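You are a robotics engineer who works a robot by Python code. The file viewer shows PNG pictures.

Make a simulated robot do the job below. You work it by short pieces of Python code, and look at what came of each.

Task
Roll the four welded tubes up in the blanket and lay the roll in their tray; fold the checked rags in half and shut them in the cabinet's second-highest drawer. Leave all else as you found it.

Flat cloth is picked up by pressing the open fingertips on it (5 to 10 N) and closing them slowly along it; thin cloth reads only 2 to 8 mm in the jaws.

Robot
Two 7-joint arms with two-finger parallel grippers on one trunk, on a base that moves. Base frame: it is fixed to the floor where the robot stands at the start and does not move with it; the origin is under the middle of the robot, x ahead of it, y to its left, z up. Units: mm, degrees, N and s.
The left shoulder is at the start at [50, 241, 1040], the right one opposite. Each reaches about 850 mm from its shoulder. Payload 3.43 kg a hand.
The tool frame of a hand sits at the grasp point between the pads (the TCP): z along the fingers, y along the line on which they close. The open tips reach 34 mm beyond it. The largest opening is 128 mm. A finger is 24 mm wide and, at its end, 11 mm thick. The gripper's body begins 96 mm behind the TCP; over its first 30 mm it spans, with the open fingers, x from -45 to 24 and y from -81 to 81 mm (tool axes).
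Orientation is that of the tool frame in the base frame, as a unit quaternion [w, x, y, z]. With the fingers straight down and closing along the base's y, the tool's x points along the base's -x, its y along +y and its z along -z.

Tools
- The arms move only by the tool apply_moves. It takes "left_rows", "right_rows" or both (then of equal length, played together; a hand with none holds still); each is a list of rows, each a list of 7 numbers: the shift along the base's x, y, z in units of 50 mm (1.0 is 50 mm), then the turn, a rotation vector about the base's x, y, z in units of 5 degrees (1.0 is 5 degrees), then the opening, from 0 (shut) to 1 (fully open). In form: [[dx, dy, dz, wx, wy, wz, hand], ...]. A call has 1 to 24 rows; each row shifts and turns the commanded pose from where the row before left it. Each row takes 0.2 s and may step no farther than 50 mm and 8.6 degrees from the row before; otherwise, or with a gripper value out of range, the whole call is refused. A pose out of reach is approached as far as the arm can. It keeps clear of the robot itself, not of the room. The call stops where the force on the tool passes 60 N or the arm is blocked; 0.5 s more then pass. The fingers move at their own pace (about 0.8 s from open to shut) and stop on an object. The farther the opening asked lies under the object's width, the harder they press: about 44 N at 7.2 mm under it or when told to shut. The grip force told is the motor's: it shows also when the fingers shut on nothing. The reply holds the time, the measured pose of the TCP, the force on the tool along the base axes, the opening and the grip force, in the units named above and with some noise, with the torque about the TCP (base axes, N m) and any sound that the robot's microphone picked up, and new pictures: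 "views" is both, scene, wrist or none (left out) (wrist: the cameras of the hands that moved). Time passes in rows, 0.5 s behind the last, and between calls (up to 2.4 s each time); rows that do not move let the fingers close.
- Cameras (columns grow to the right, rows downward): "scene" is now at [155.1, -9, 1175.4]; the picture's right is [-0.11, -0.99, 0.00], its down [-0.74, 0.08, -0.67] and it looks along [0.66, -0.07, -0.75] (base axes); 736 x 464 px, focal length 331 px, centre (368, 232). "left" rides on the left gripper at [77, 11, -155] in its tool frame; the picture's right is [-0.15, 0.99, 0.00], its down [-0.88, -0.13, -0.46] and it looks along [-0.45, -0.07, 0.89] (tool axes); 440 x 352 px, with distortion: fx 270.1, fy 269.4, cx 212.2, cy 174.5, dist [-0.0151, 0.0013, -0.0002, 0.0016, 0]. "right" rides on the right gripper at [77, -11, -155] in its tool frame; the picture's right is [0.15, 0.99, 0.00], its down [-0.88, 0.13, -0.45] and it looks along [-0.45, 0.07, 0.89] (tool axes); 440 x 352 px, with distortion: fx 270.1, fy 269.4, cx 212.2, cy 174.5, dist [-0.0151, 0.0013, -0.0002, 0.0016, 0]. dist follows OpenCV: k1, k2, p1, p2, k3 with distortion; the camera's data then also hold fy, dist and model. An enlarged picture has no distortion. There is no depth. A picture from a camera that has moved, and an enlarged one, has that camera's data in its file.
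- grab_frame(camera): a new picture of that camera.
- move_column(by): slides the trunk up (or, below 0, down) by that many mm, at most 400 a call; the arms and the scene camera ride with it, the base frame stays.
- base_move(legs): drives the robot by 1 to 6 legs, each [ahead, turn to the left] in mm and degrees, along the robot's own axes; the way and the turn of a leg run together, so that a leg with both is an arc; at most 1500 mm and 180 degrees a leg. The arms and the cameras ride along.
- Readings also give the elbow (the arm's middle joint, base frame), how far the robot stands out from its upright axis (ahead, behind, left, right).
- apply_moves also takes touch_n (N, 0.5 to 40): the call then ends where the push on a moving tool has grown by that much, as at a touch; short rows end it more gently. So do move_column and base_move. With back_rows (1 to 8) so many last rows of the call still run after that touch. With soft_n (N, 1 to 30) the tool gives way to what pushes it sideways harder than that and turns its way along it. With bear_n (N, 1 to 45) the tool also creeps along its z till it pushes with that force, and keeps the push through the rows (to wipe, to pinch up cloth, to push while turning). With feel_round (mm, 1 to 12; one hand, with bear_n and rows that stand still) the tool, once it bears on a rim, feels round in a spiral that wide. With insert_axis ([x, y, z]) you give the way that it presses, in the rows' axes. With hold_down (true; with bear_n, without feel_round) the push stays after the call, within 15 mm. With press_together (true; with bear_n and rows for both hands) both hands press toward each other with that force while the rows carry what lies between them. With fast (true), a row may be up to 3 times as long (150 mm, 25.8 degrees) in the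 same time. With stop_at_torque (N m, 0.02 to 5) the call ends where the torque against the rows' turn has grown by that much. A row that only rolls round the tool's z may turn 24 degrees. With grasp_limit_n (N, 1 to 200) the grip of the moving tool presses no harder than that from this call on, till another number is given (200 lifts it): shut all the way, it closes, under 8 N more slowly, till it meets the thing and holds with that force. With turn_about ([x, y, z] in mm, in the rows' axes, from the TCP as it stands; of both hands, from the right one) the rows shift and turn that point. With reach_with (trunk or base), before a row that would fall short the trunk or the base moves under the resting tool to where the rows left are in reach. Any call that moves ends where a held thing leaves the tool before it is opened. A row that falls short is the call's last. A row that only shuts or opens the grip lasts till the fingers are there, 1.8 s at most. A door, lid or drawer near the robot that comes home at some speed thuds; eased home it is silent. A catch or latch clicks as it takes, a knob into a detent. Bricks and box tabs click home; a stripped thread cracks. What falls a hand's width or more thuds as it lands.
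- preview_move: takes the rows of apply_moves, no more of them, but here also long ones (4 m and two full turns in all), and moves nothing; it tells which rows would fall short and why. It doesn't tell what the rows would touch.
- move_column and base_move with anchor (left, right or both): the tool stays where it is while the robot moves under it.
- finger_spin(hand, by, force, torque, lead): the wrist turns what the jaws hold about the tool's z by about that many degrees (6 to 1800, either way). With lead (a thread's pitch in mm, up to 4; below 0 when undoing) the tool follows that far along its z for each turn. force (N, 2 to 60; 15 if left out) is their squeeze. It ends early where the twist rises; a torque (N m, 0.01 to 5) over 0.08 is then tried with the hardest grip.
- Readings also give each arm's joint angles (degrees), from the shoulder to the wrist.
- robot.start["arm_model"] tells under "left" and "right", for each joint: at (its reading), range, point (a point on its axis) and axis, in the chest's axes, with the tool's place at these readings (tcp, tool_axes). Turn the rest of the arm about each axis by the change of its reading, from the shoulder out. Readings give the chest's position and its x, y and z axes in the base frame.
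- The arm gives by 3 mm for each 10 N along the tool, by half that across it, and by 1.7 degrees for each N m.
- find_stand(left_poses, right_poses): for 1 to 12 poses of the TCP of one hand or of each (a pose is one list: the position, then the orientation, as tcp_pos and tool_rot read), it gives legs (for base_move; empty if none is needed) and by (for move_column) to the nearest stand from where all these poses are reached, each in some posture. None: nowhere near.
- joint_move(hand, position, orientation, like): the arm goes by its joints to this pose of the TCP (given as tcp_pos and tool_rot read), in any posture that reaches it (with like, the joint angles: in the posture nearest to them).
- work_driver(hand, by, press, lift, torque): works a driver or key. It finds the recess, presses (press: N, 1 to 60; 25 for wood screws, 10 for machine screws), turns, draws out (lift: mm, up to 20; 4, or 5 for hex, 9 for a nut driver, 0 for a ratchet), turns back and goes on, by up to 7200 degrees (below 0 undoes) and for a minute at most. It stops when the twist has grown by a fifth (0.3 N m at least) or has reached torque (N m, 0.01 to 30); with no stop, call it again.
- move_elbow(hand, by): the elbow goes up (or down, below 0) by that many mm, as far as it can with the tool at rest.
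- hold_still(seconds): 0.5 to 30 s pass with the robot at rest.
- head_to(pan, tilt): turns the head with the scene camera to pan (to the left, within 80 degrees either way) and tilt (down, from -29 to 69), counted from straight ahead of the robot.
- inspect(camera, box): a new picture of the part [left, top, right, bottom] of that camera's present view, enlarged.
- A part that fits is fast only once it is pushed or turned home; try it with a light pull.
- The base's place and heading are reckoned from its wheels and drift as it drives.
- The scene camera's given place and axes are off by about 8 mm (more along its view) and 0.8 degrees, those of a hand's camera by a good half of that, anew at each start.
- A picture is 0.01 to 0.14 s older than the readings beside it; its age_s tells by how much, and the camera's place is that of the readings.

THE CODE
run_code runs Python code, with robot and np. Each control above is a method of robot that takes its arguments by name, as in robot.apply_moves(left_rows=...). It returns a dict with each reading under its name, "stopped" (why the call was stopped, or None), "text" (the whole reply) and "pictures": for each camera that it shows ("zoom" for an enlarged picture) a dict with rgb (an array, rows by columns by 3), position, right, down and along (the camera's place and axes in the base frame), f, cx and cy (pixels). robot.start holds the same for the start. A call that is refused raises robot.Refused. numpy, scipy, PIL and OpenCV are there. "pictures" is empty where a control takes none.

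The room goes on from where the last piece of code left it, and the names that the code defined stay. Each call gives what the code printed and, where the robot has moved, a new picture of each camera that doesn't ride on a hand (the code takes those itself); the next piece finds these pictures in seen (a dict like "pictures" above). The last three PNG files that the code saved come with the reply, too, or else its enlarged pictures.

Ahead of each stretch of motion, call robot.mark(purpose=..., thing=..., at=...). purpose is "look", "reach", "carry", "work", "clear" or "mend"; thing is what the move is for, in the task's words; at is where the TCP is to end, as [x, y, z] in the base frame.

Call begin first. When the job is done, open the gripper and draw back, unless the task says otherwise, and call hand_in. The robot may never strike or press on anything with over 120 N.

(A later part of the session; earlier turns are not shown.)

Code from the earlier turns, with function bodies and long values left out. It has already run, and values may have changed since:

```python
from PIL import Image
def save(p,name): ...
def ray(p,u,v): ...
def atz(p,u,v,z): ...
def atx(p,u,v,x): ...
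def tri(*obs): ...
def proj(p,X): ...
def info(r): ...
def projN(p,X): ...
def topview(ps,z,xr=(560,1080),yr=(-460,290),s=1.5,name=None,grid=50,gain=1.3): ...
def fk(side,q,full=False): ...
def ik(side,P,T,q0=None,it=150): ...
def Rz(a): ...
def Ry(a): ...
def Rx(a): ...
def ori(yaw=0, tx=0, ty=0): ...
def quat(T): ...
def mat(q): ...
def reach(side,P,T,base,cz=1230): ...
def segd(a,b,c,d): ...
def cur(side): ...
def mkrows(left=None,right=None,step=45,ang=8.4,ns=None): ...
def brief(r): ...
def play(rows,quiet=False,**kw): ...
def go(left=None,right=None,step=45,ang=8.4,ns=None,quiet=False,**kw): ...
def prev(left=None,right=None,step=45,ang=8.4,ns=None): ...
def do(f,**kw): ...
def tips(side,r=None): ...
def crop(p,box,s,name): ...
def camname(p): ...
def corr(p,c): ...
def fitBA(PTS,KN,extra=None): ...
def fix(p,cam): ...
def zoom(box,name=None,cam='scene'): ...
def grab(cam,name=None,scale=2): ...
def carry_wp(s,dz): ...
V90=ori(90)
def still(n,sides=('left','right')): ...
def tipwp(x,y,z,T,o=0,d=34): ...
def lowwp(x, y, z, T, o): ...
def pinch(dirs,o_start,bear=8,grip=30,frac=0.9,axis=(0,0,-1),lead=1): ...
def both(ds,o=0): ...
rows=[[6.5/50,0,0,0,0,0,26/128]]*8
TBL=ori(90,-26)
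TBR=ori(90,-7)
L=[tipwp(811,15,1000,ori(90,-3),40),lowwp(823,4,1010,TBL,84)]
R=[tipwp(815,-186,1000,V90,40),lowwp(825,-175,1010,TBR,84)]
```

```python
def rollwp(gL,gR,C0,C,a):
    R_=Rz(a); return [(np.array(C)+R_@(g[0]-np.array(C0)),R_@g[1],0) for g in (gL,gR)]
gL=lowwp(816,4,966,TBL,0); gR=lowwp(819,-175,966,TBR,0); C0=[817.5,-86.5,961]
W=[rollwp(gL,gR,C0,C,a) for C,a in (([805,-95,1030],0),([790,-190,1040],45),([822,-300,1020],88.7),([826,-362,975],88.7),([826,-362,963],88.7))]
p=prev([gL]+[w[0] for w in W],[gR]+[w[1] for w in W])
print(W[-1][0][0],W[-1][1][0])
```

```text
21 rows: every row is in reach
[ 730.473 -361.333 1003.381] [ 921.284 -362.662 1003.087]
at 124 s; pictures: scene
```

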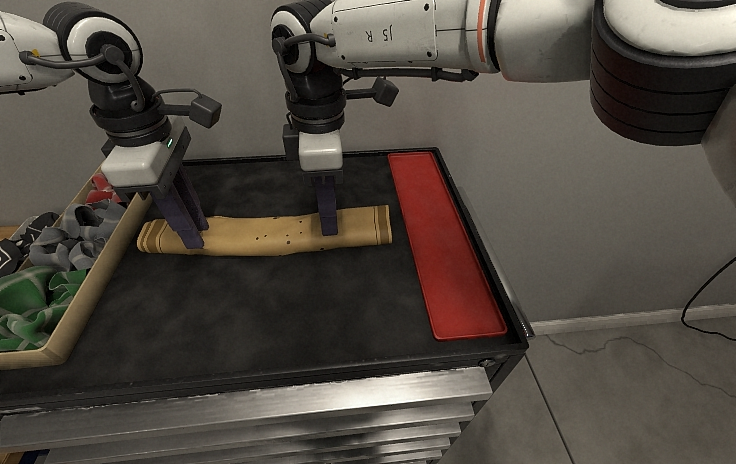

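```python
L=[tipwp(811,15,1000,ori(90,-3),40),lowwp(823,5,1008,TBL,84)]
R=[tipwp(815,-186,1000,V90,40),tipwp(825,-174,1008,TBR,84)]
robot.mark(purpose="reach",thing="roll",at=[818,9,1001])
r=go(L,R,step=20)
WL9=grab('left'); WR9=grab('right'); S9=grab('scene')
topview([S9,WL9],978,xr=(730,920),yr=(-130,150),s=3,name='a.png',grid=25)
topview([S9,WR9],978,xr=(730,920),yr=(-320,-40),s=3,name='b.png',grid=25)
topview([S9],968,xr=(590,1060),yr=(-450,-250),s=2.2,name='c.png',grid=25)
```

```text
t=126.2 stop=None
 L P=[824.6, 10.6, 1039.6] z=[ 0.   -0.44 -0.9 ] x=[-0.   -0.9   0.44] F=[-1.6, 0.6, -0.1] open=83.8 grip=0.2 q=[98, 49, -99, 79, -61, 73, -59]
 R P=[827.2, -169.7, 1038.3] z=[ 0.01 -0.13 -0.99] x=[ 0.   -0.99  0.13] F=[-1.6, -1.4, 0.6] open=84.0 grip=0.0 q=[96, -18, -96, 29, -85, 96, 132]
 base [263.6, -175.2, -4.5] chest z 1231
 >> left joints allow a turn about the tool's z of: [110.0, -250.0]
 >> right joints allow a turn about the tool's z of: [0.0, -300.0]
 >> stops so far: 1
at 126 s; pictures: scene, a.png, b.png, c.png
```

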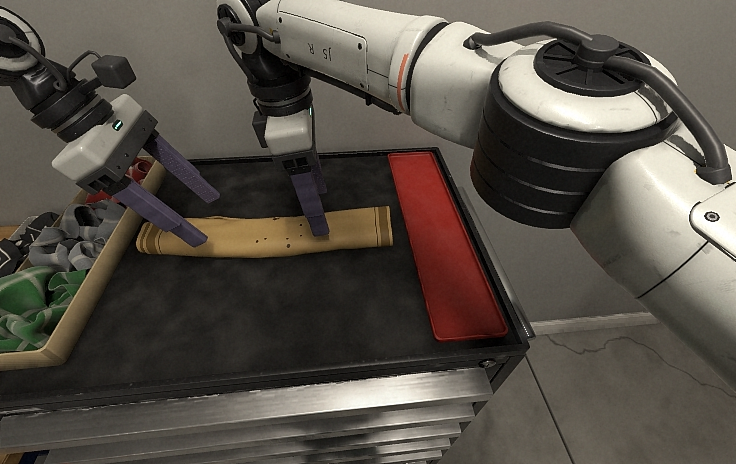

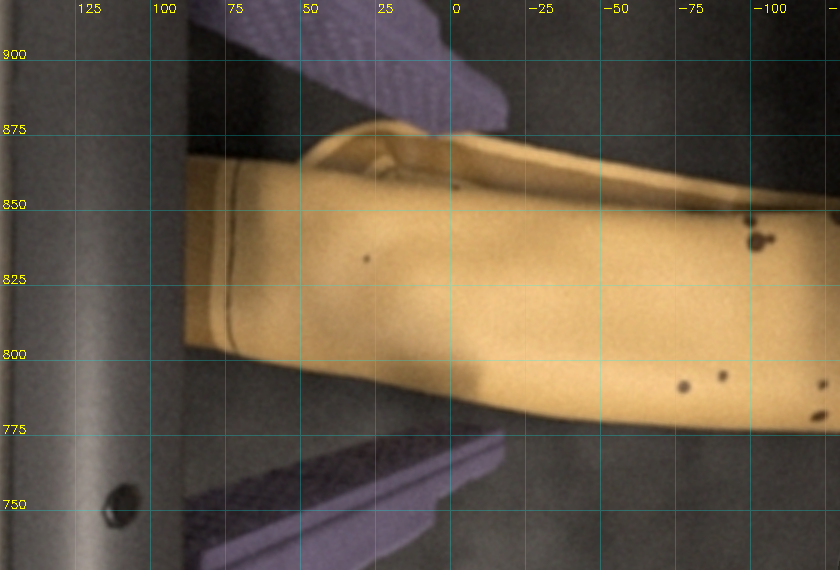

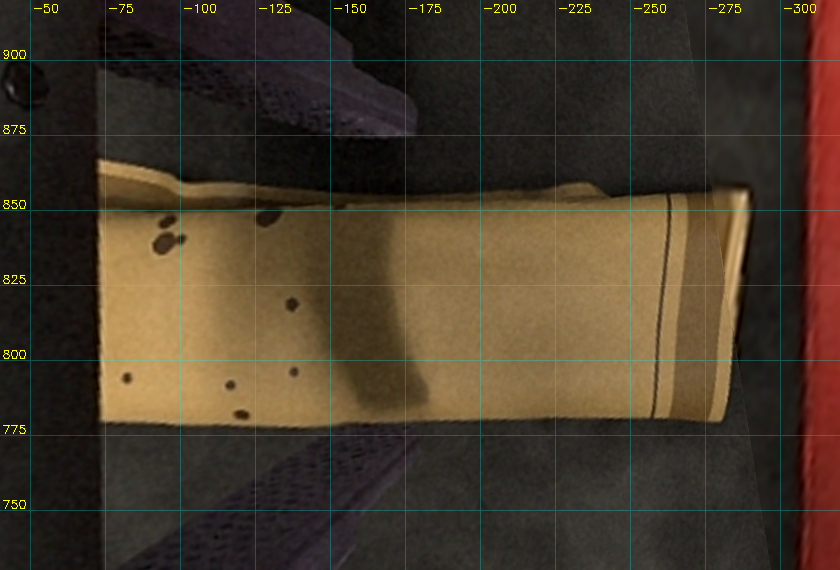

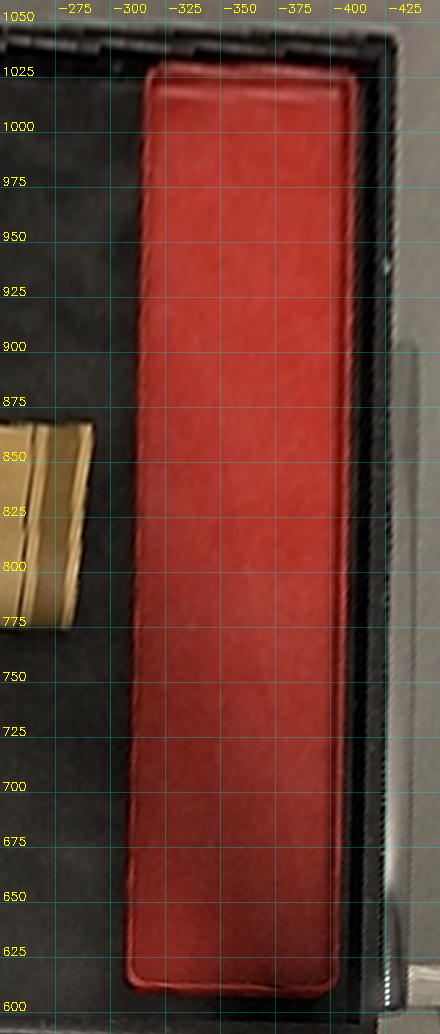

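```python
robot.mark(purpose="reach",thing="roll",at=[820,9,997])
L=[lowwp(829,5,985,TBL,106),lowwp(829,5,961.5,TBL,106)]
R=[tipwp(819,-174,985,TBR,94),tipwp(819,-174,962.5,TBR,94)]
r=go(L,R,step=[12,10],ns=[3,0])
L=[lowwp(821,5,961.5,TBL,60),lowwp(820,5,961.5,TBL,0)]; R=[tipwp(818,-174,962.5,TBR,60),tipwp(818,-174,962.5,TBR,0)]
r=go(L,R,ns=[6,1],grasp_limit_n=30,quiet=True)
r=play(still(3))
WL9=grab('left','a.png'); WR9=grab('right','b.png')
```

```text
t=127.9 stop=None
 L P=[829.5, 9.5, 997.2] z=[-0.   -0.44 -0.9 ] x=[ 0.01 -0.9   0.44] F=[-0.2, 2.2, 1.4] open=106.3 grip=0.0 q=[94, 48, -100, 77, -63, 69, -61]
 R P=[819.2, -170.3, 996.5] z=[ 0.   -0.12 -0.99] x=[ 0.   -0.99  0.12] F=[0.6, 0.3, -0.7] open=94.0 grip=0.0 q=[92, -15, -97, 35, -86, 92, 135]
 base [263.6, -175.2, -4.5] chest z 1231
 >> left joints allow a turn about the tool's z of: [110.0, -250.0]
 >> right joints allow a turn about the tool's z of: [30.0, -300.0]
 >> stops so far: 1
t=130.6 stop=None
 L P=[819.8, 9.8, 997.0] z=[ 0.   -0.44 -0.9 ] x=[-0.01 -0.9   0.44] F=[-0.9, 1.0, 1.3] open=47.4 grip=28.1 q=[94, 49, -100, 80, -63, 69, -61]
 R P=[818.1, -169.4, 996.7] z=[ 0.   -0.12 -0.99] x=[-0.01 -0.99  0.12] F=[1.2, 1.7, -0.7] open=46.4 grip=26.8 q=[92, -14, -97, 37, -86, 92, 137]
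 base [263.6, -175.2, -4.5] chest z 1231
 >> left joints allow a turn about the tool's z of: [110.0, -250.0]
 >> right joints allow a turn about the tool's z of: [30.0, -310.0]
 >> stops so far: 1
at 131 s; pictures: scene, a.png, b.png
```

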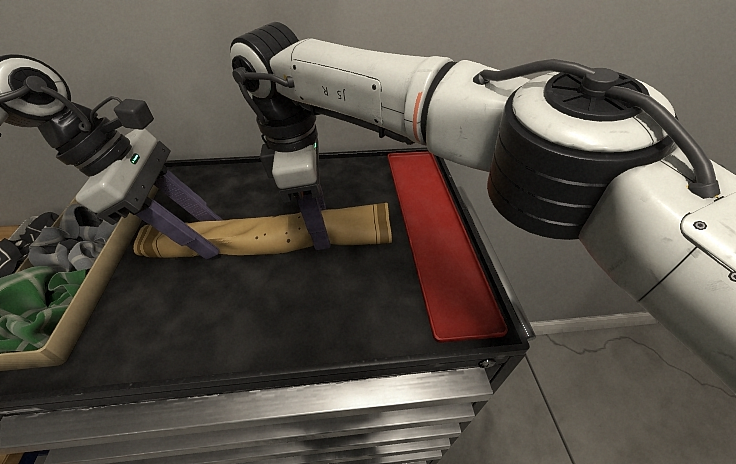

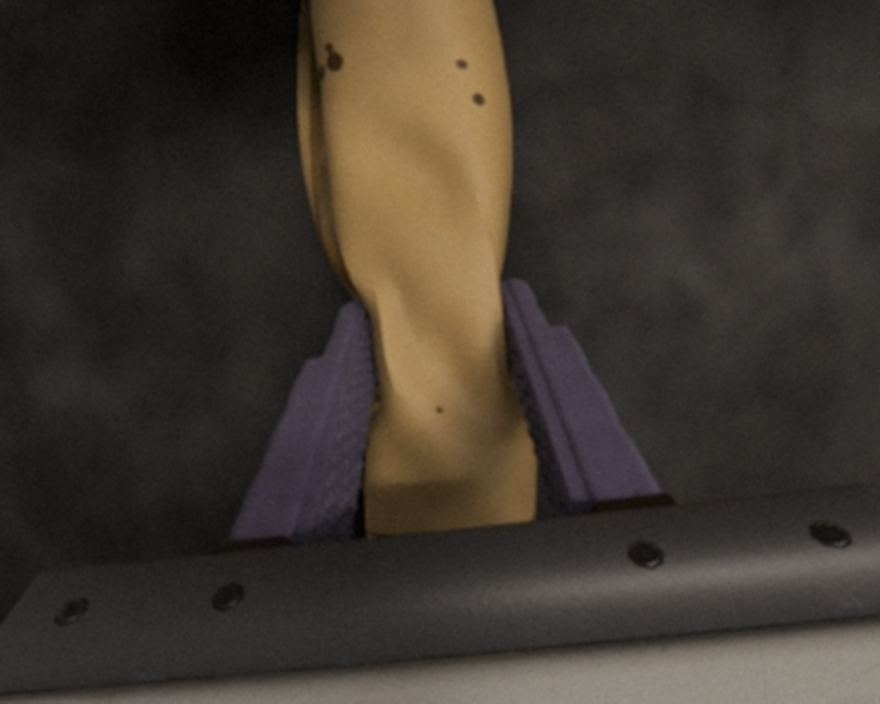

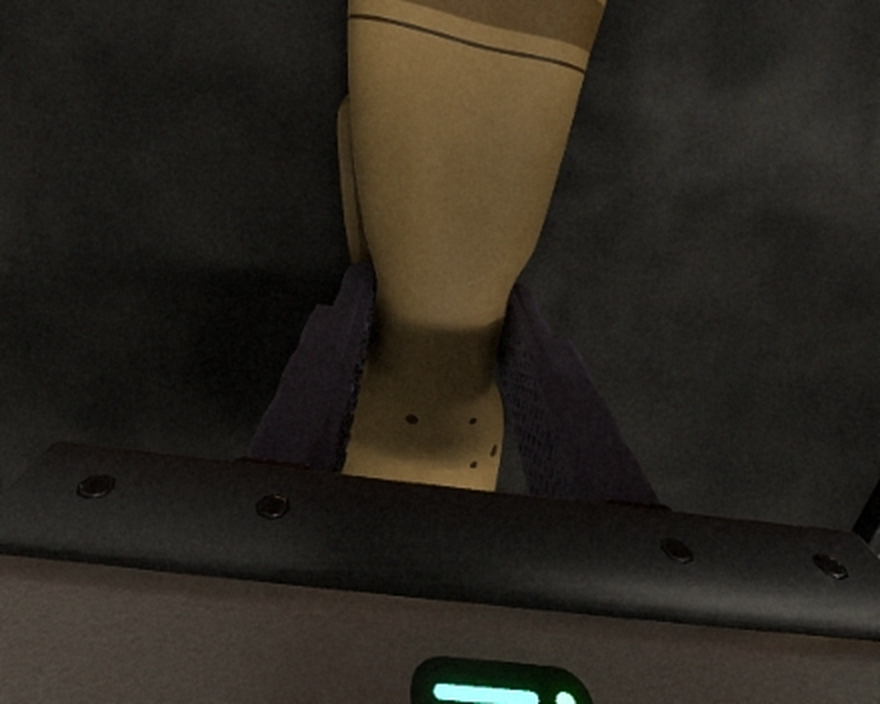

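```python
S9=grab('scene')
eL=atz(S9,135,245,975); eR=atz(S9,391,225,975); print(eL,eR)
gL=(cur('left')[0],TBL,0); gR=(cur('right')[0],TBR,0); C0=np.array([819,(eL[1]+eR[1])/2,961]); print(C0)
seq=(([817,C0[1],975],0),([808,-100,1005],8),([795,-150,1020],30),([795,-215,1020],55),([810,-290,1015],78),([820,-345,998],88.8),([820,-359,985],88.8))
W=[rollwp(gL,gR,C0,C,a) for C,a in seq]
L=[w[0] for w in W]; R=[w[1] for w in W]
p=prev(L,R,step=35)
if 'every row is in reach' in p['text']:
    robot.mark(purpose="carry",thing="roll",at=[float(x) for x in L[-1][0]])
    r=go(L,R,step=[10,30,35,35,35,30,15])
    WL9=grab('left','a.png'); WR9=grab('right','b.png')
```

```text
[815.757 112.301 975.   ] [ 811.689 -286.149  975.   ]
[819.    -86.924 961.   ]
17 rows: every row is in reach
t=135.6 stop=None
 L P=[723.6, -355.8, 1020.5] z=[ 0.44 -0.02 -0.9 ] x=[ 0.9  -0.02  0.44] F=[1.6, -1.4, -4.0] open=47.3 grip=27.7 q=[106, -15, -106, 77, -95, 75, 97]
 R P=[902.0, -361.4, 1019.9] z=[ 0.12  0.   -0.99] x=[ 0.99 -0.03  0.12] F=[-1.4, 3.3, -4.7] open=46.4 grip=26.7 q=[93, 11, -93, 44, -88, 84, 29]
 base [263.6, -175.2, -4.5] chest z 1230
 >> left joints allow a turn about the tool's z of: [270.0, -70.0]
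 >> right joints allow a turn about the tool's z of: [140.0, -200.0]
 >> stops so far: 1
at 137 s; pictures: scene, a.png, b.png
```

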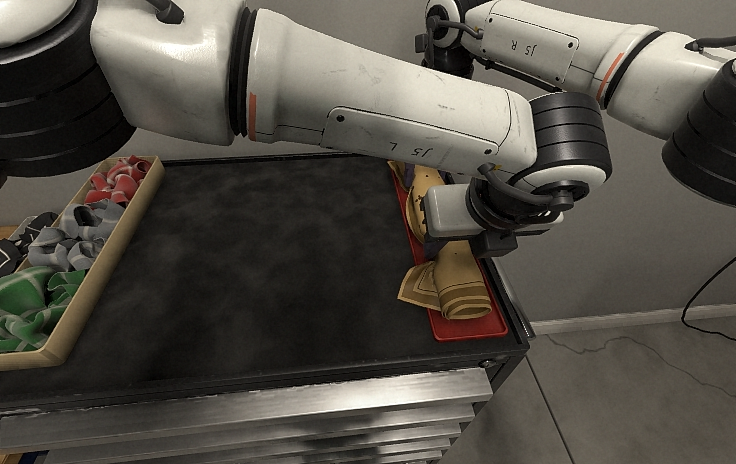

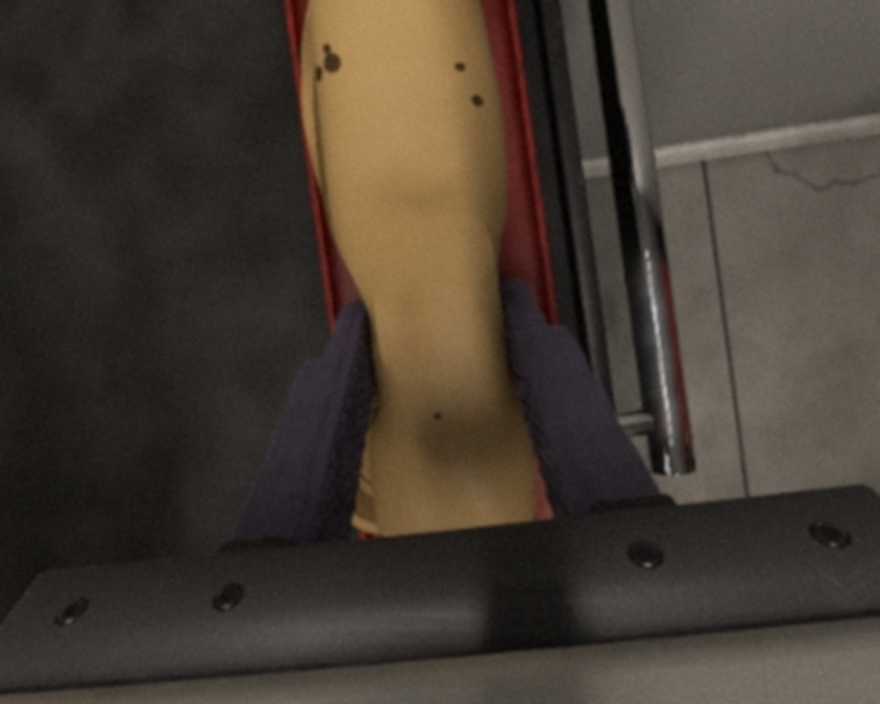

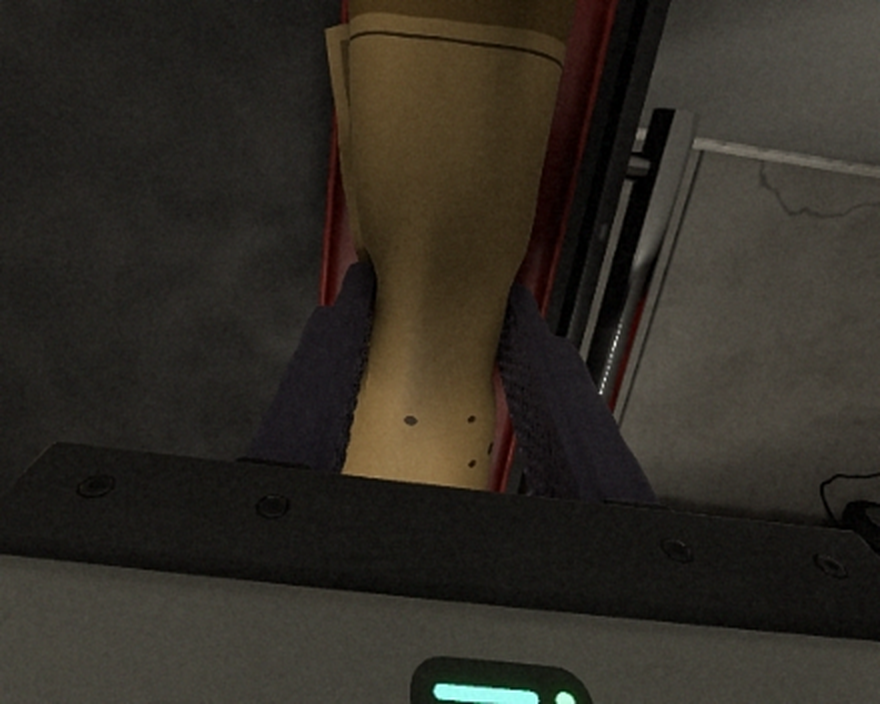

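```python
A=zoom([385,240,525,350],'a.png'); B=zoom([370,140,490,240],'b.png')
print(atz(A,*proj(A,atz(grab('scene'),398,298,965)),965))
```

```text
[ 679.68  -273.267  965.   ]
at 140 s; pictures: a.png, b.png
```

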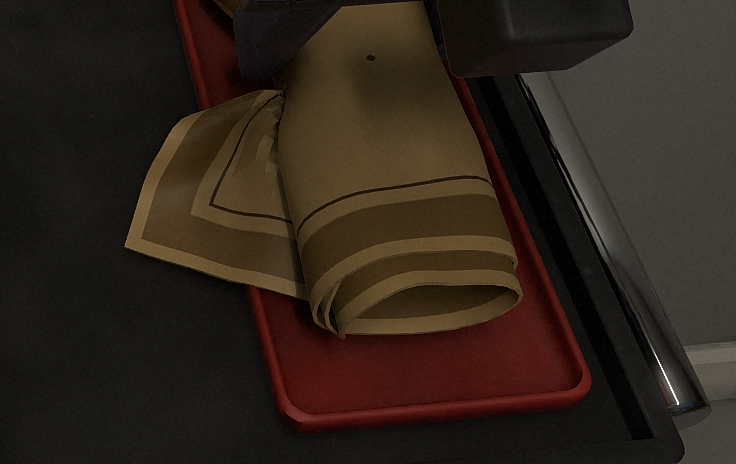

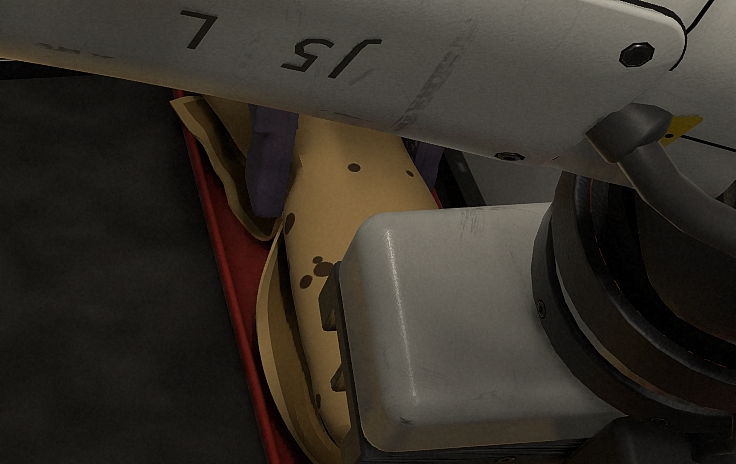

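```python
print('near end',atz(A,430,335,984),atz(A,523,297,995),'corner',atz(A,125,246,975))
W=[rollwp(gL,gR,C0,C,a) for C,a in (([820,-361,970],88.8),([820,-361,963.5],88.8))]
L=[w[0] for w in W]; R=[w[1] for w in W]
robot.mark(purpose="carry",thing="roll",at=[float(x) for x in L[-1][0]])
r=go(L,R,step=[8,3.5])
```

```text
near end [ 626.358 -353.118  984.   ] [ 629.412 -380.044  995.   ] corner [ 673.153 -270.444  975.   ]
t=142.0 stop=None
 L P=[723.4, -358.1, 1001.3] z=[ 0.44 -0.01 -0.9 ] x=[ 0.9  -0.02  0.44] F=[1.1, -3.2, 2.4] open=47.4 grip=27.9 q=[104, -16, -108, 76, -97, 74, 98]
 R P=[902.2, -363.3, 1002.3] z=[ 0.13 -0.01 -0.99] x=[ 0.99 -0.02  0.13] F=[-3.0, 3.5, 1.0] open=46.4 grip=26.5 q=[92, 12, -94, 45, -89, 82, 30]
 base [263.6, -175.2, -4.5] chest z 1230
 >> left joints allow a turn about the tool's z of: [40.0, -70.0]
 >> right joints allow a turn about the tool's z of: [140.0, -200.0]
 >> stops so far: 1
at 142 s; pictures: scene
```

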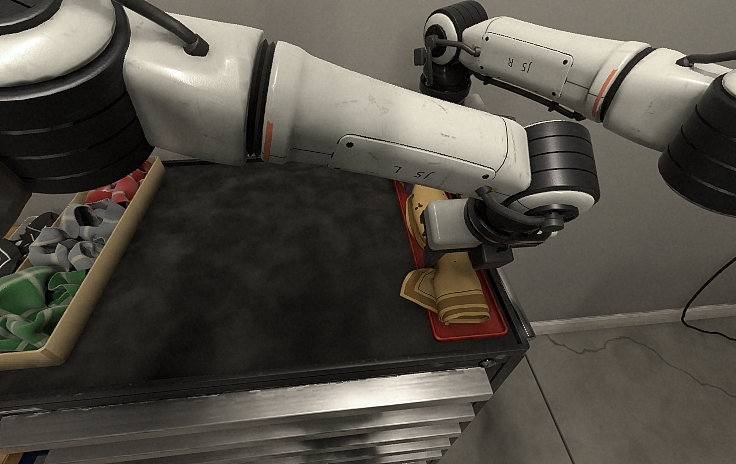

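```python
PL,_,_=cur('left'); PR,_,_=cur('right')
TL=W[-1][0][1]; TR=W[-1][1][1]
L=[(PL,TL,57),(PL+[0,0,16],TL,60),(PL+[-10,5,50],TL,70),([670,-270,1065],ori(180,-8,15),40)]
R=[(PR,TR,56),(PR+[0,0,16],TR,60),(PR+[-5,-3,55],TR,70),([850,-410,1130],ori(180,0,12),60)]
p=prev(L,R)
if 'every row is in reach' in p['text']:
    robot.mark(purpose="clear",thing="roll",at=[670,-270,1065])
    r=go(L,R,step=[10,10,25,40],ns=[2,0,0,0])
    WL9=grab('left','a.png'); WR9=grab('right','b.png')
```

```text
6 rows: every row is in reach
t=148.9 stop=None
 L P=[669.5, -270.3, 1063.7] z=[ 0.25 -0.13 -0.96] x=[0.97 0.04 0.25] F=[-1.8, 0.0, -1.3] open=39.1 grip=0.2 q=[109, 7, -97, 102, -88, 75, 101]
 R P=[850.3, -410.9, 1127.1] z=[ 0.2   0.   -0.98] x=[0.98 0.   0.2 ] F=[0.2, 0.8, 0.2] open=60.4 grip=0.0 q=[104, 29, -90, 70, -87, 91, 36]
 base [263.6, -175.2, -4.5] chest z 1230
 >> left joints allow a turn about the tool's z of: [270.0, -70.0]
 >> right joints allow a turn about the tool's z of: [130.0, -200.0]
 >> stops so far: 1
at 149 s; pictures: scene, a.png, b.png
```

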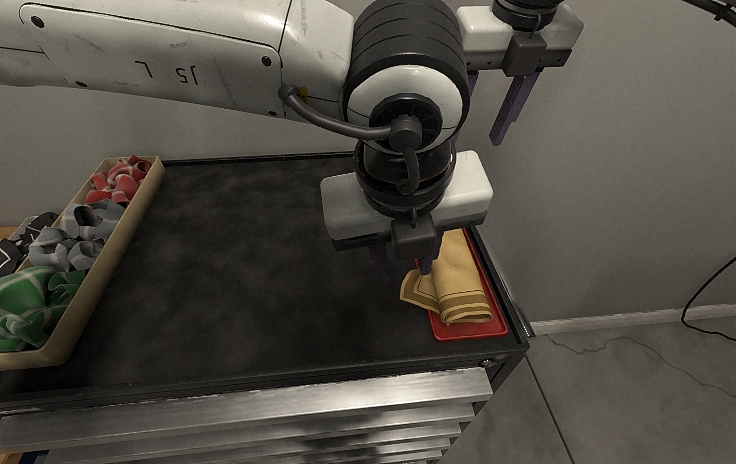

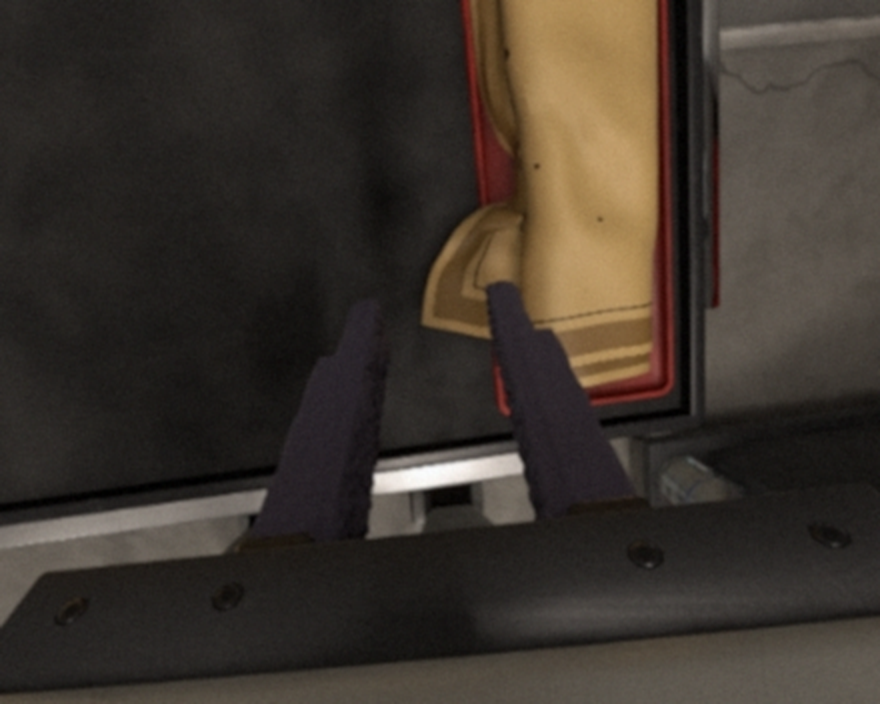

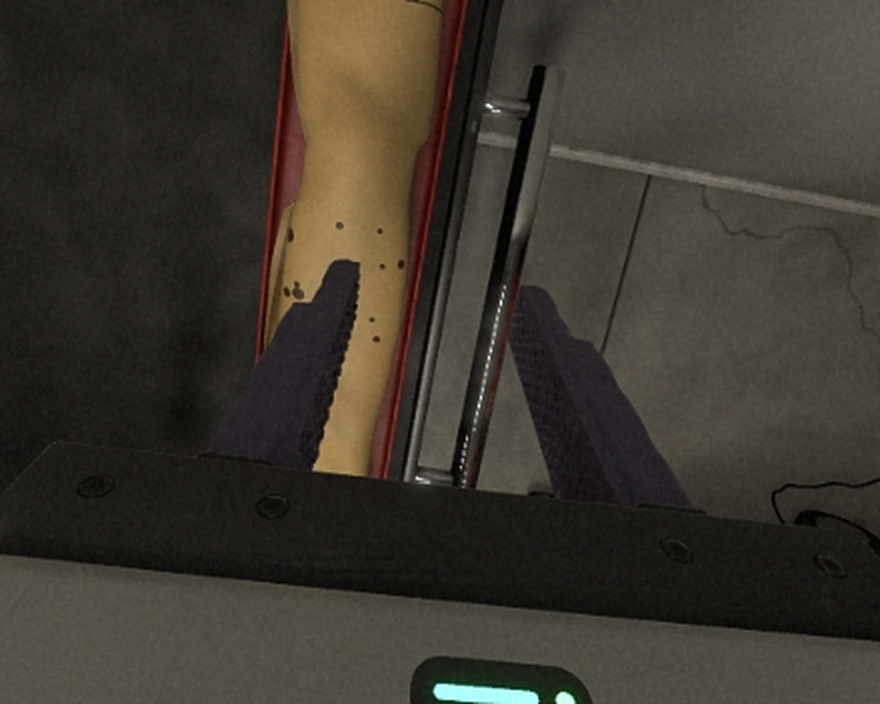

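```python
A=zoom([385,240,525,350],'a.png'); B=zoom([200,85,345,201],'b.png',cam='left')
S9=grab('scene')
print(tri((S9,400,298),(WL9,422/2,324/2)))
topview([WL9],975,xr=(590,820),yr=(-430,-230),s=3.5,name='c.png',grid=25)
```

```text
(array([ 668.528, -272.437,  982.228]), [0.0, 0.0])
at 149 s; pictures: a.png, b.png, c.png
```

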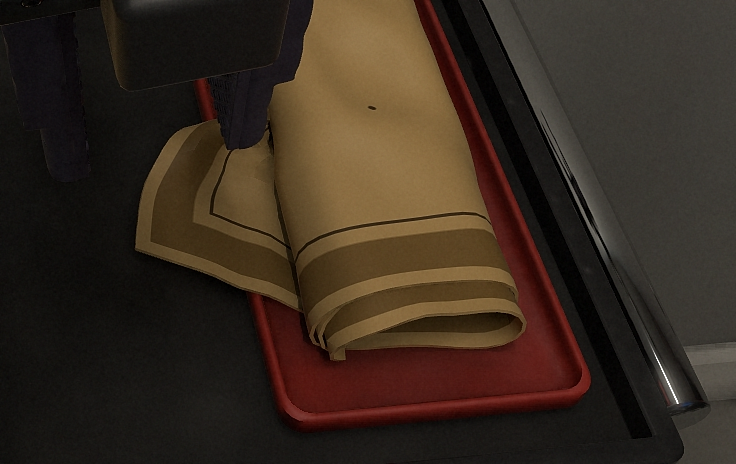

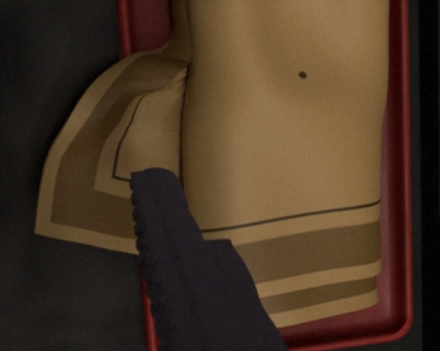

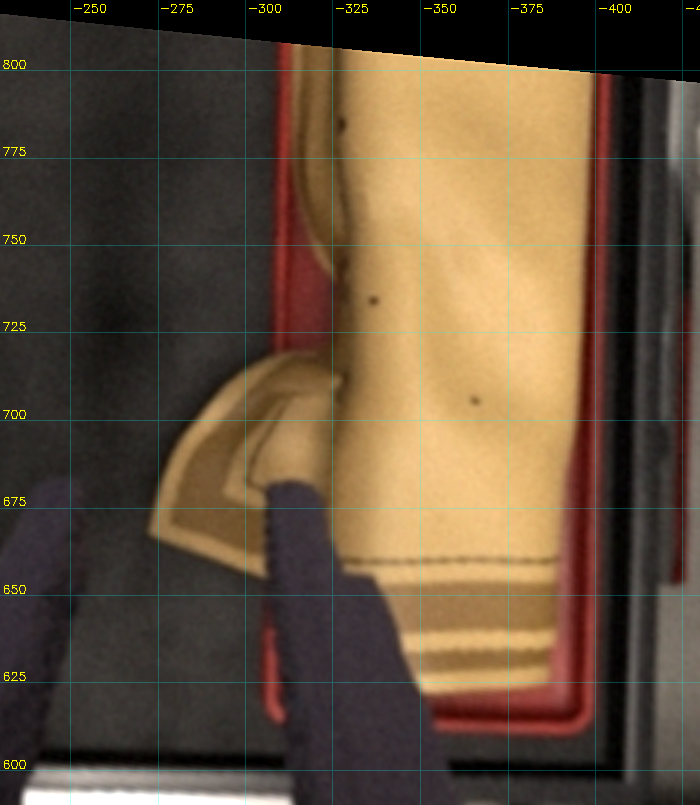

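```python
def edgewp(x,y,z,T,o=0):
    # leading (-y) outer tip edge at (x,y,z)
    sy=-np.sign(T[1,1]); return (np.array([x,y,z],float)-34*T[:,2]-sy*(11+o/2)*T[:,1],T,o)
Ta=ori(180,-36,8)
L=[edgewp(680,-250,1000,Ta),edgewp(680,-258,977,Ta),edgewp(680,-286,979,Ta),edgewp(680,-303,988,Ta),edgewp(680,-318,999,ori(180,-30,8)),edgewp(680,-334,1001,ori(180,-20,8)),edgewp(680,-352,997,ori(180,-10,8))]
p=prev(L+[edgewp(680,-352,988,ori(180,-10,8))],step=[40,15,10,8,8,8,8,5])
if 'every row is in reach' in p['text']:
    robot.mark(purpose="work",thing="blanket",at=[float(x) for x in L[-1][0]])
    r=go(L,step=[40,15,10,8,8,8,8])
    WL9=grab('left','a.png'); A=zoom([385,240,525,350],'b.png')
```

```text
23 rows: every row is in reach
t=153.6 stop=None
 L P=[674.3, -335.4, 1028.6] z=[ 0.14 -0.16 -0.98] x=[0.99 0.02 0.14] F=[0.9, 0.9, -1.4] open=0.0 grip=24.7 q=[102, -2, -98, 86, -85, 73, 94]
 R P=[850.3, -410.8, 1127.2] z=[ 0.2   0.   -0.98] x=[0.98 0.   0.2 ] F=[0.0, 0.8, -0.1] open=60.4 grip=0.1 q=[104, 29, -90, 70, -87, 91, 36]
 base [263.6, -175.2, -4.5] chest z 1231
 >> left joints allow a turn about the tool's z of: [260.0, -80.0]
 >> stops so far: 1
at 154 s; pictures: scene, a.png, b.png
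```

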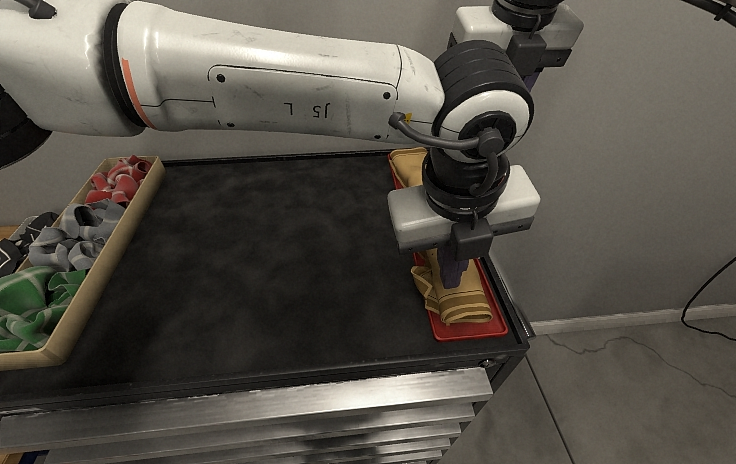

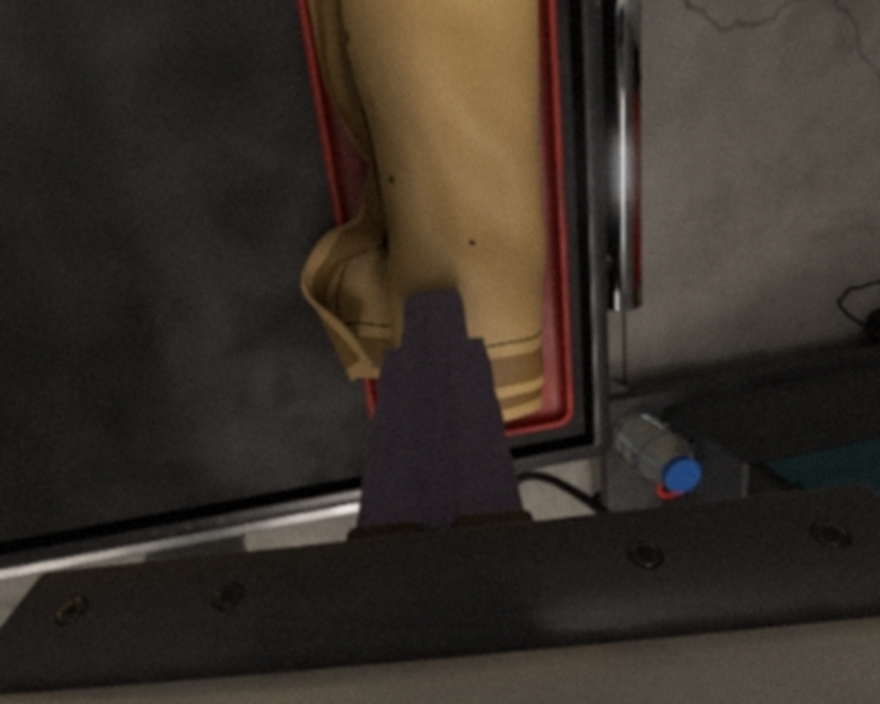

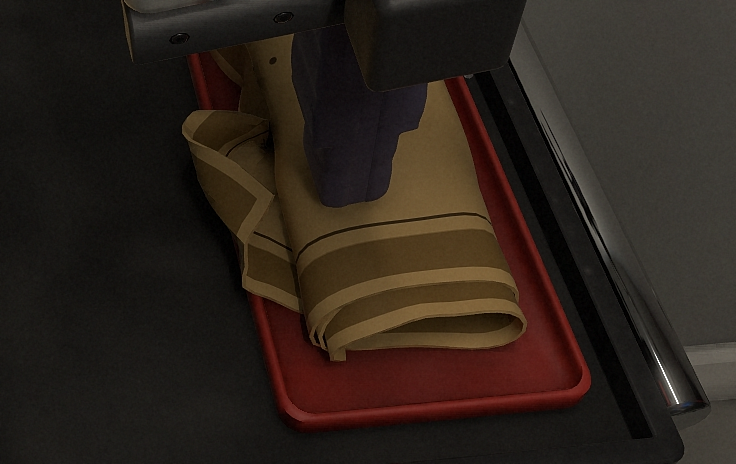

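```python
Tb=Rz(-1)@ori(180,0,10)
print(atz(WL9,302/2,275/2,985),atz(WL9,543/2,275/2,978),atz(WL9,350/2,378/2,972))
L=[tipwp(686,-338,1022,ori(180,-4,9),70),tipwp(690,-337,1008,Tb,118),tipwp(690,-337,973.5,Tb,118)]
L2=[tipwp(690,-357,973.5,Tb,60),tipwp(690,-358,973.5,Tb,0)]
p=prev(L+L2)
```

```text
[ 704.098 -293.925  985.   ] [ 685.425 -390.713  978.   ] [ 654.461 -302.904  972.   ]
5 rows: every row is in reach
at 154 s; pictures: scene
```

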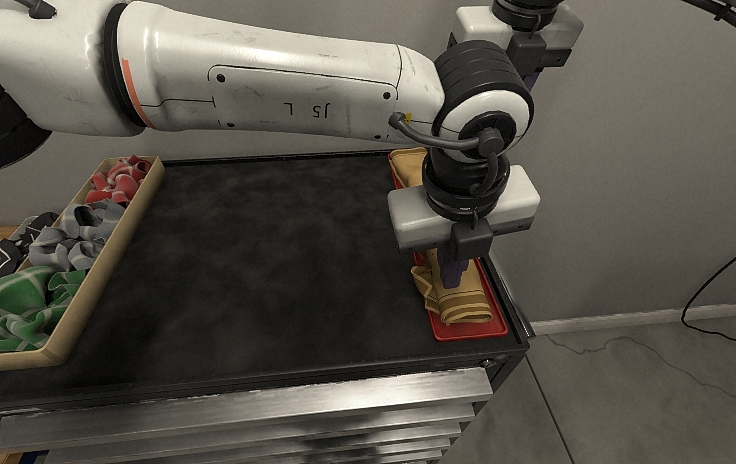

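```python
robot.mark(purpose="work",thing="blanket",at=[684,-358,1007])
r=go(L,step=[25,10,15],quiet=True)
r=go(L2,ns=[5,1],grasp_limit_n=25)
WL9=grab('left','a.png')
robot.mark(purpose="clear",thing="roll",at=[700,-250,1120])
r=go([tipwp(690,-358,973.5,Tb,62),tipwp(690,-358,1010,Tb,70),([690,-290,1110],ori(180,-5,15),70)],step=[10,20,40],ns=[2,0,0])
WL9=grab('left','b.png'); A=zoom([385,240,525,350],'c.png')
```

```text
t=158.8 stop=None
 L P=[684.2, -358.1, 1008.2] z=[ 0.18 -0.01 -0.98] x=[ 0.98 -0.02  0.18] F=[0.5, 2.2, 3.3] open=47.6 grip=15.6 q=[101, -15, -101, 71, -84, 79, 88]
 R P=[850.2, -410.8, 1127.2] z=[ 0.2   0.   -0.98] x=[0.98 0.   0.2 ] F=[-0.4, 0.5, 0.1] open=60.4 grip=0.1 q=[104, 29, -90, 70, -87, 91, 36]
 base [263.6, -175.2, -4.5] chest z 1231
 >> left joints allow a turn about the tool's z of: [260.0, -80.0]
 >> stops so far: 1
t=160.7 stop=None
 L P=[689.7, -289.7, 1109.7] z=[ 0.25 -0.08 -0.96] x=[0.97 0.02 0.25] F=[-0.3, 1.3, -0.1] open=69.9 grip=0.1 q=[112, 2, -94, 90, -82, 82, 93]
 R P=[850.4, -410.9, 1127.0] z=[ 0.2   0.   -0.98] x=[0.98 0.   0.2 ] F=[0.2, -0.9, 0.5] open=60.4 grip=0.0 q=[104, 29, -90, 70, -87, 91, 36]
 base [263.6, -175.2, -4.5] chest z 1231
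 >> left joints allow a turn about the tool's z of: [260.0, -80.0]
 >> stops so far: 1
at 161 s; pictures: scene, a.png, b.png, c.png
```

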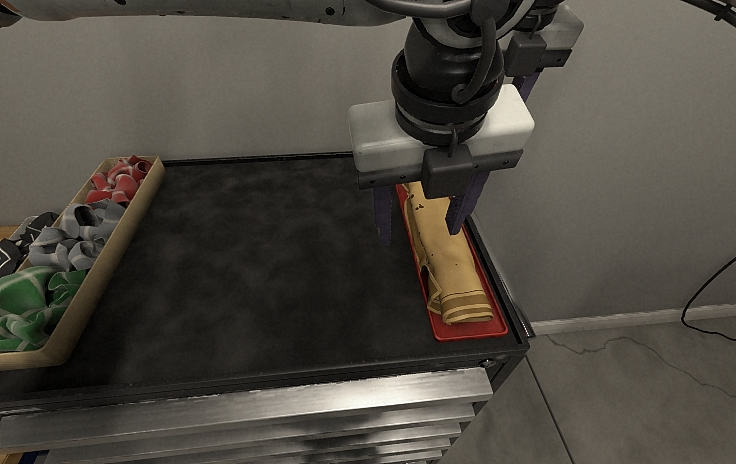

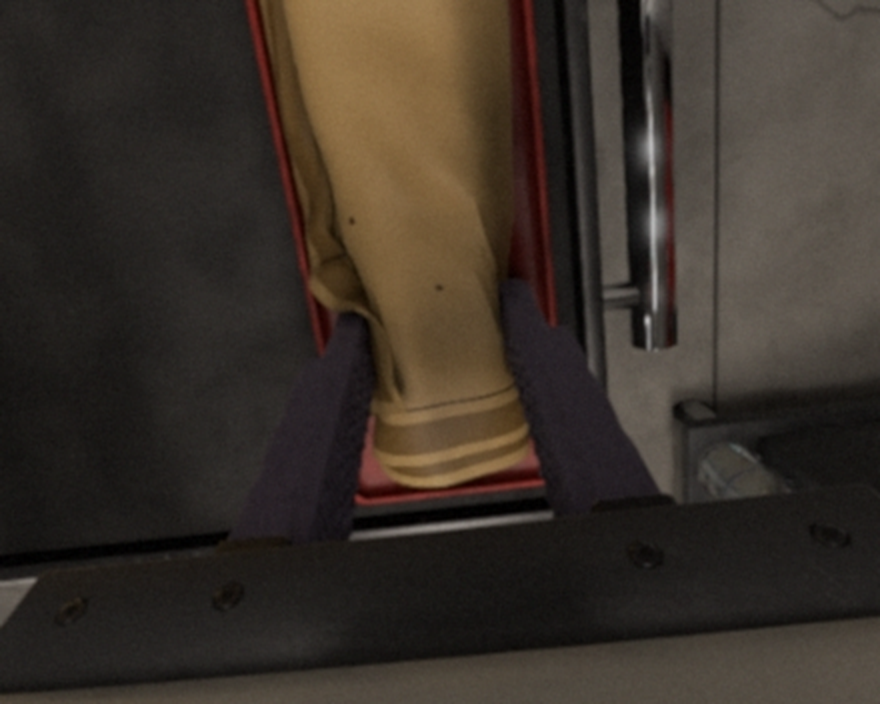

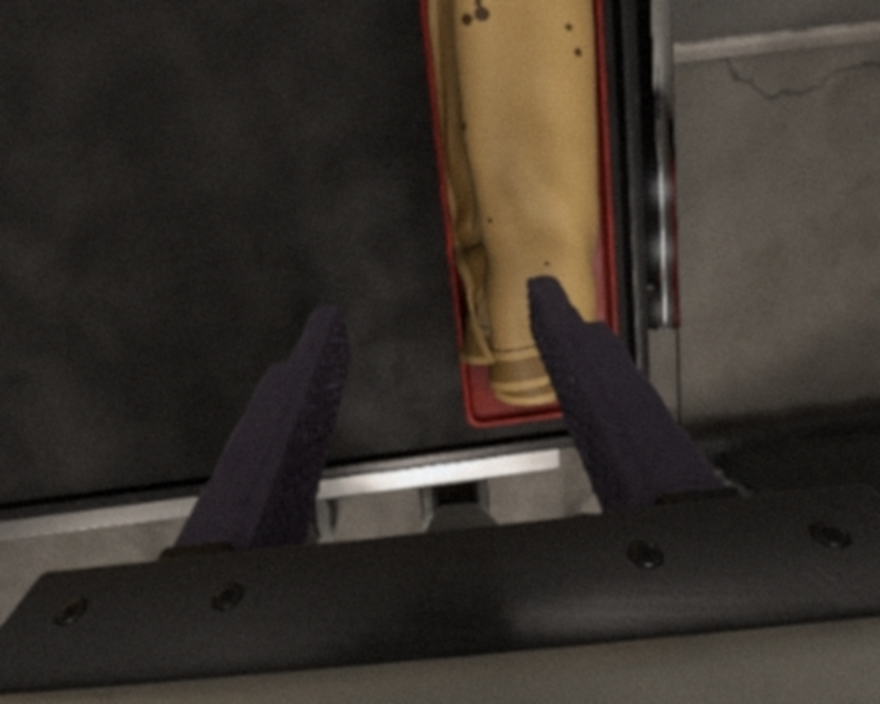

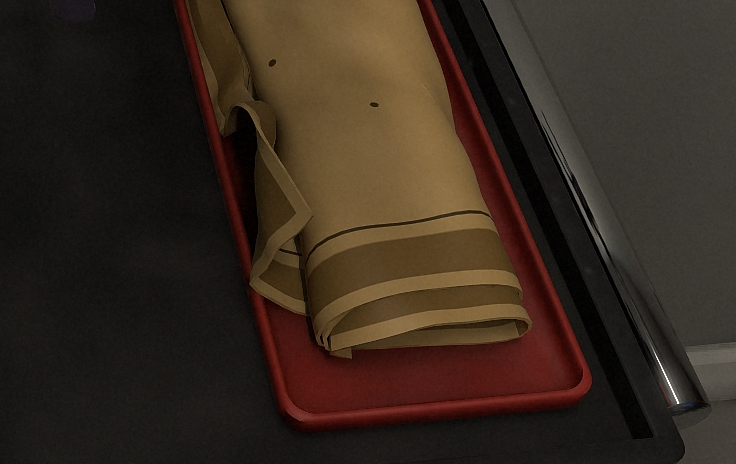

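```python
robot.mark(purpose="reach",thing="checked rags",at=[720,195,1150])
r=do(robot.base_move,legs=[[-2,7.5]])
L=[([700,-20,1150],ori(180,0,18),60),([715,195,1150],ori(180,0,20),50)]
R=[([780,-390,1150],ori(180,0,15),60),([720,-420,1170],ori(180,0,15),50)]
p=prev(L,R)
if 'every row is in reach' in p['text']:
    r=go(L,R)
    r=do(robot.head_to,pan=10,tilt=46)
    WL9=grab('left','a.png'); S9=grab('scene')
```

```text
t=162.2 stop=None
 L P=[698.9, -233.2, 1109.5] z=[ 0.26 -0.05 -0.96] x=[0.96 0.15 0.25] F=[-0.7, 2.3, -0.3] open=69.9 grip=0.1 q=[112, 2, -94, 90, -82, 82, 93]
 R P=[874.1, -331.6, 1126.7] z=[ 0.2   0.03 -0.98] x=[0.97 0.13 0.21] F=[0.7, 1.2, -1.2] open=60.4 grip=0.0 q=[104, 29, -90, 70, -87, 91, 36]
 base [259.2, -174.3, 3.1] chest z 1231
 >> stops so far: 1
10 rows: every row is in reach
t=165.1 stop=None
 L P=[714.6, 195.0, 1150.3] z=[ 0.34  0.   -0.94] x=[0.94 0.   0.34] F=[1.4, -0.2, -0.2] open=49.8 grip=0.2 q=[116, 69, -94, 109, -86, 89, 36]
 R P=[719.9, -419.9, 1171.1] z=[ 0.26  0.   -0.97] x=[ 0.97 -0.    0.26] F=[-0.7, 0.5, 0.4] open=49.3 grip=0.0 q=[112, 58, -84, 112, -82, 99, 57]
 base [259.2, -174.3, 3.1] chest z 1231
 >> left joints allow a turn about the tool's z of: [200.0, -130.0]
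 >> right joints allow a turn about the tool's z of: [110.0, -230.0]
 >> stops so far: 1
t=166.2 stop=None
 L P=[714.6, 194.9, 1150.4] z=[ 0.34  0.   -0.94] x=[0.94 0.   0.34] F=[1.4, 0.0, -0.1] open=49.8 grip=0.0 q=[116, 69, -94, 109, -86, 89, 36]
 R P=[719.9, -419.7, 1171.1] z=[ 0.26  0.   -0.97] x=[ 0.97 -0.    0.26] F=[-0.7, 0.3, 0.5] open=49.3 grip=0.1 q=[112, 58, -84, 112, -82, 99, 57]
 base [259.2, -174.3, 3.1] chest z 1231
 >> stops so far: 1
at 166 s; pictures: scene, a.png
```

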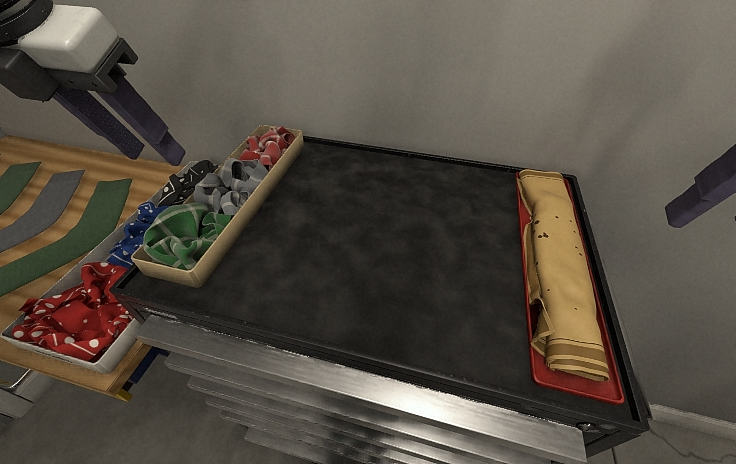

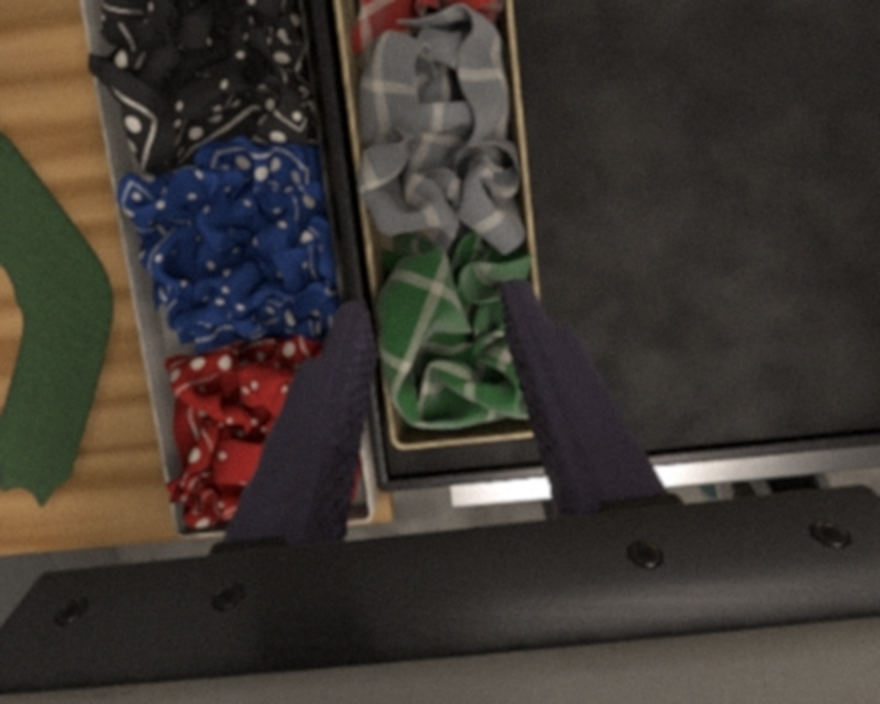

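```python
A=zoom([130,180,250,285],'a.png'); B=zoom([160,105,300,230],'b.png',cam='left'); C=zoom([495,160,635,260],'c.png')
def up(name,s=2,g=1.4):
    im=Image.open(name); im=im.resize((int(im.width*s),int(im.height*s)),Image.BICUBIC); Image.fromarray(np.clip(np.asarray(im)*g,0,255).astype(np.uint8)).save(name)
up('a.png',1.5); up('b.png',2,1.2)
print(A['rgb'].shape,B['rgb'].shape)
```

```text
(464, 736, 3) (351, 440, 3)
at 166 s; pictures: c.png, a.png, b.png
```

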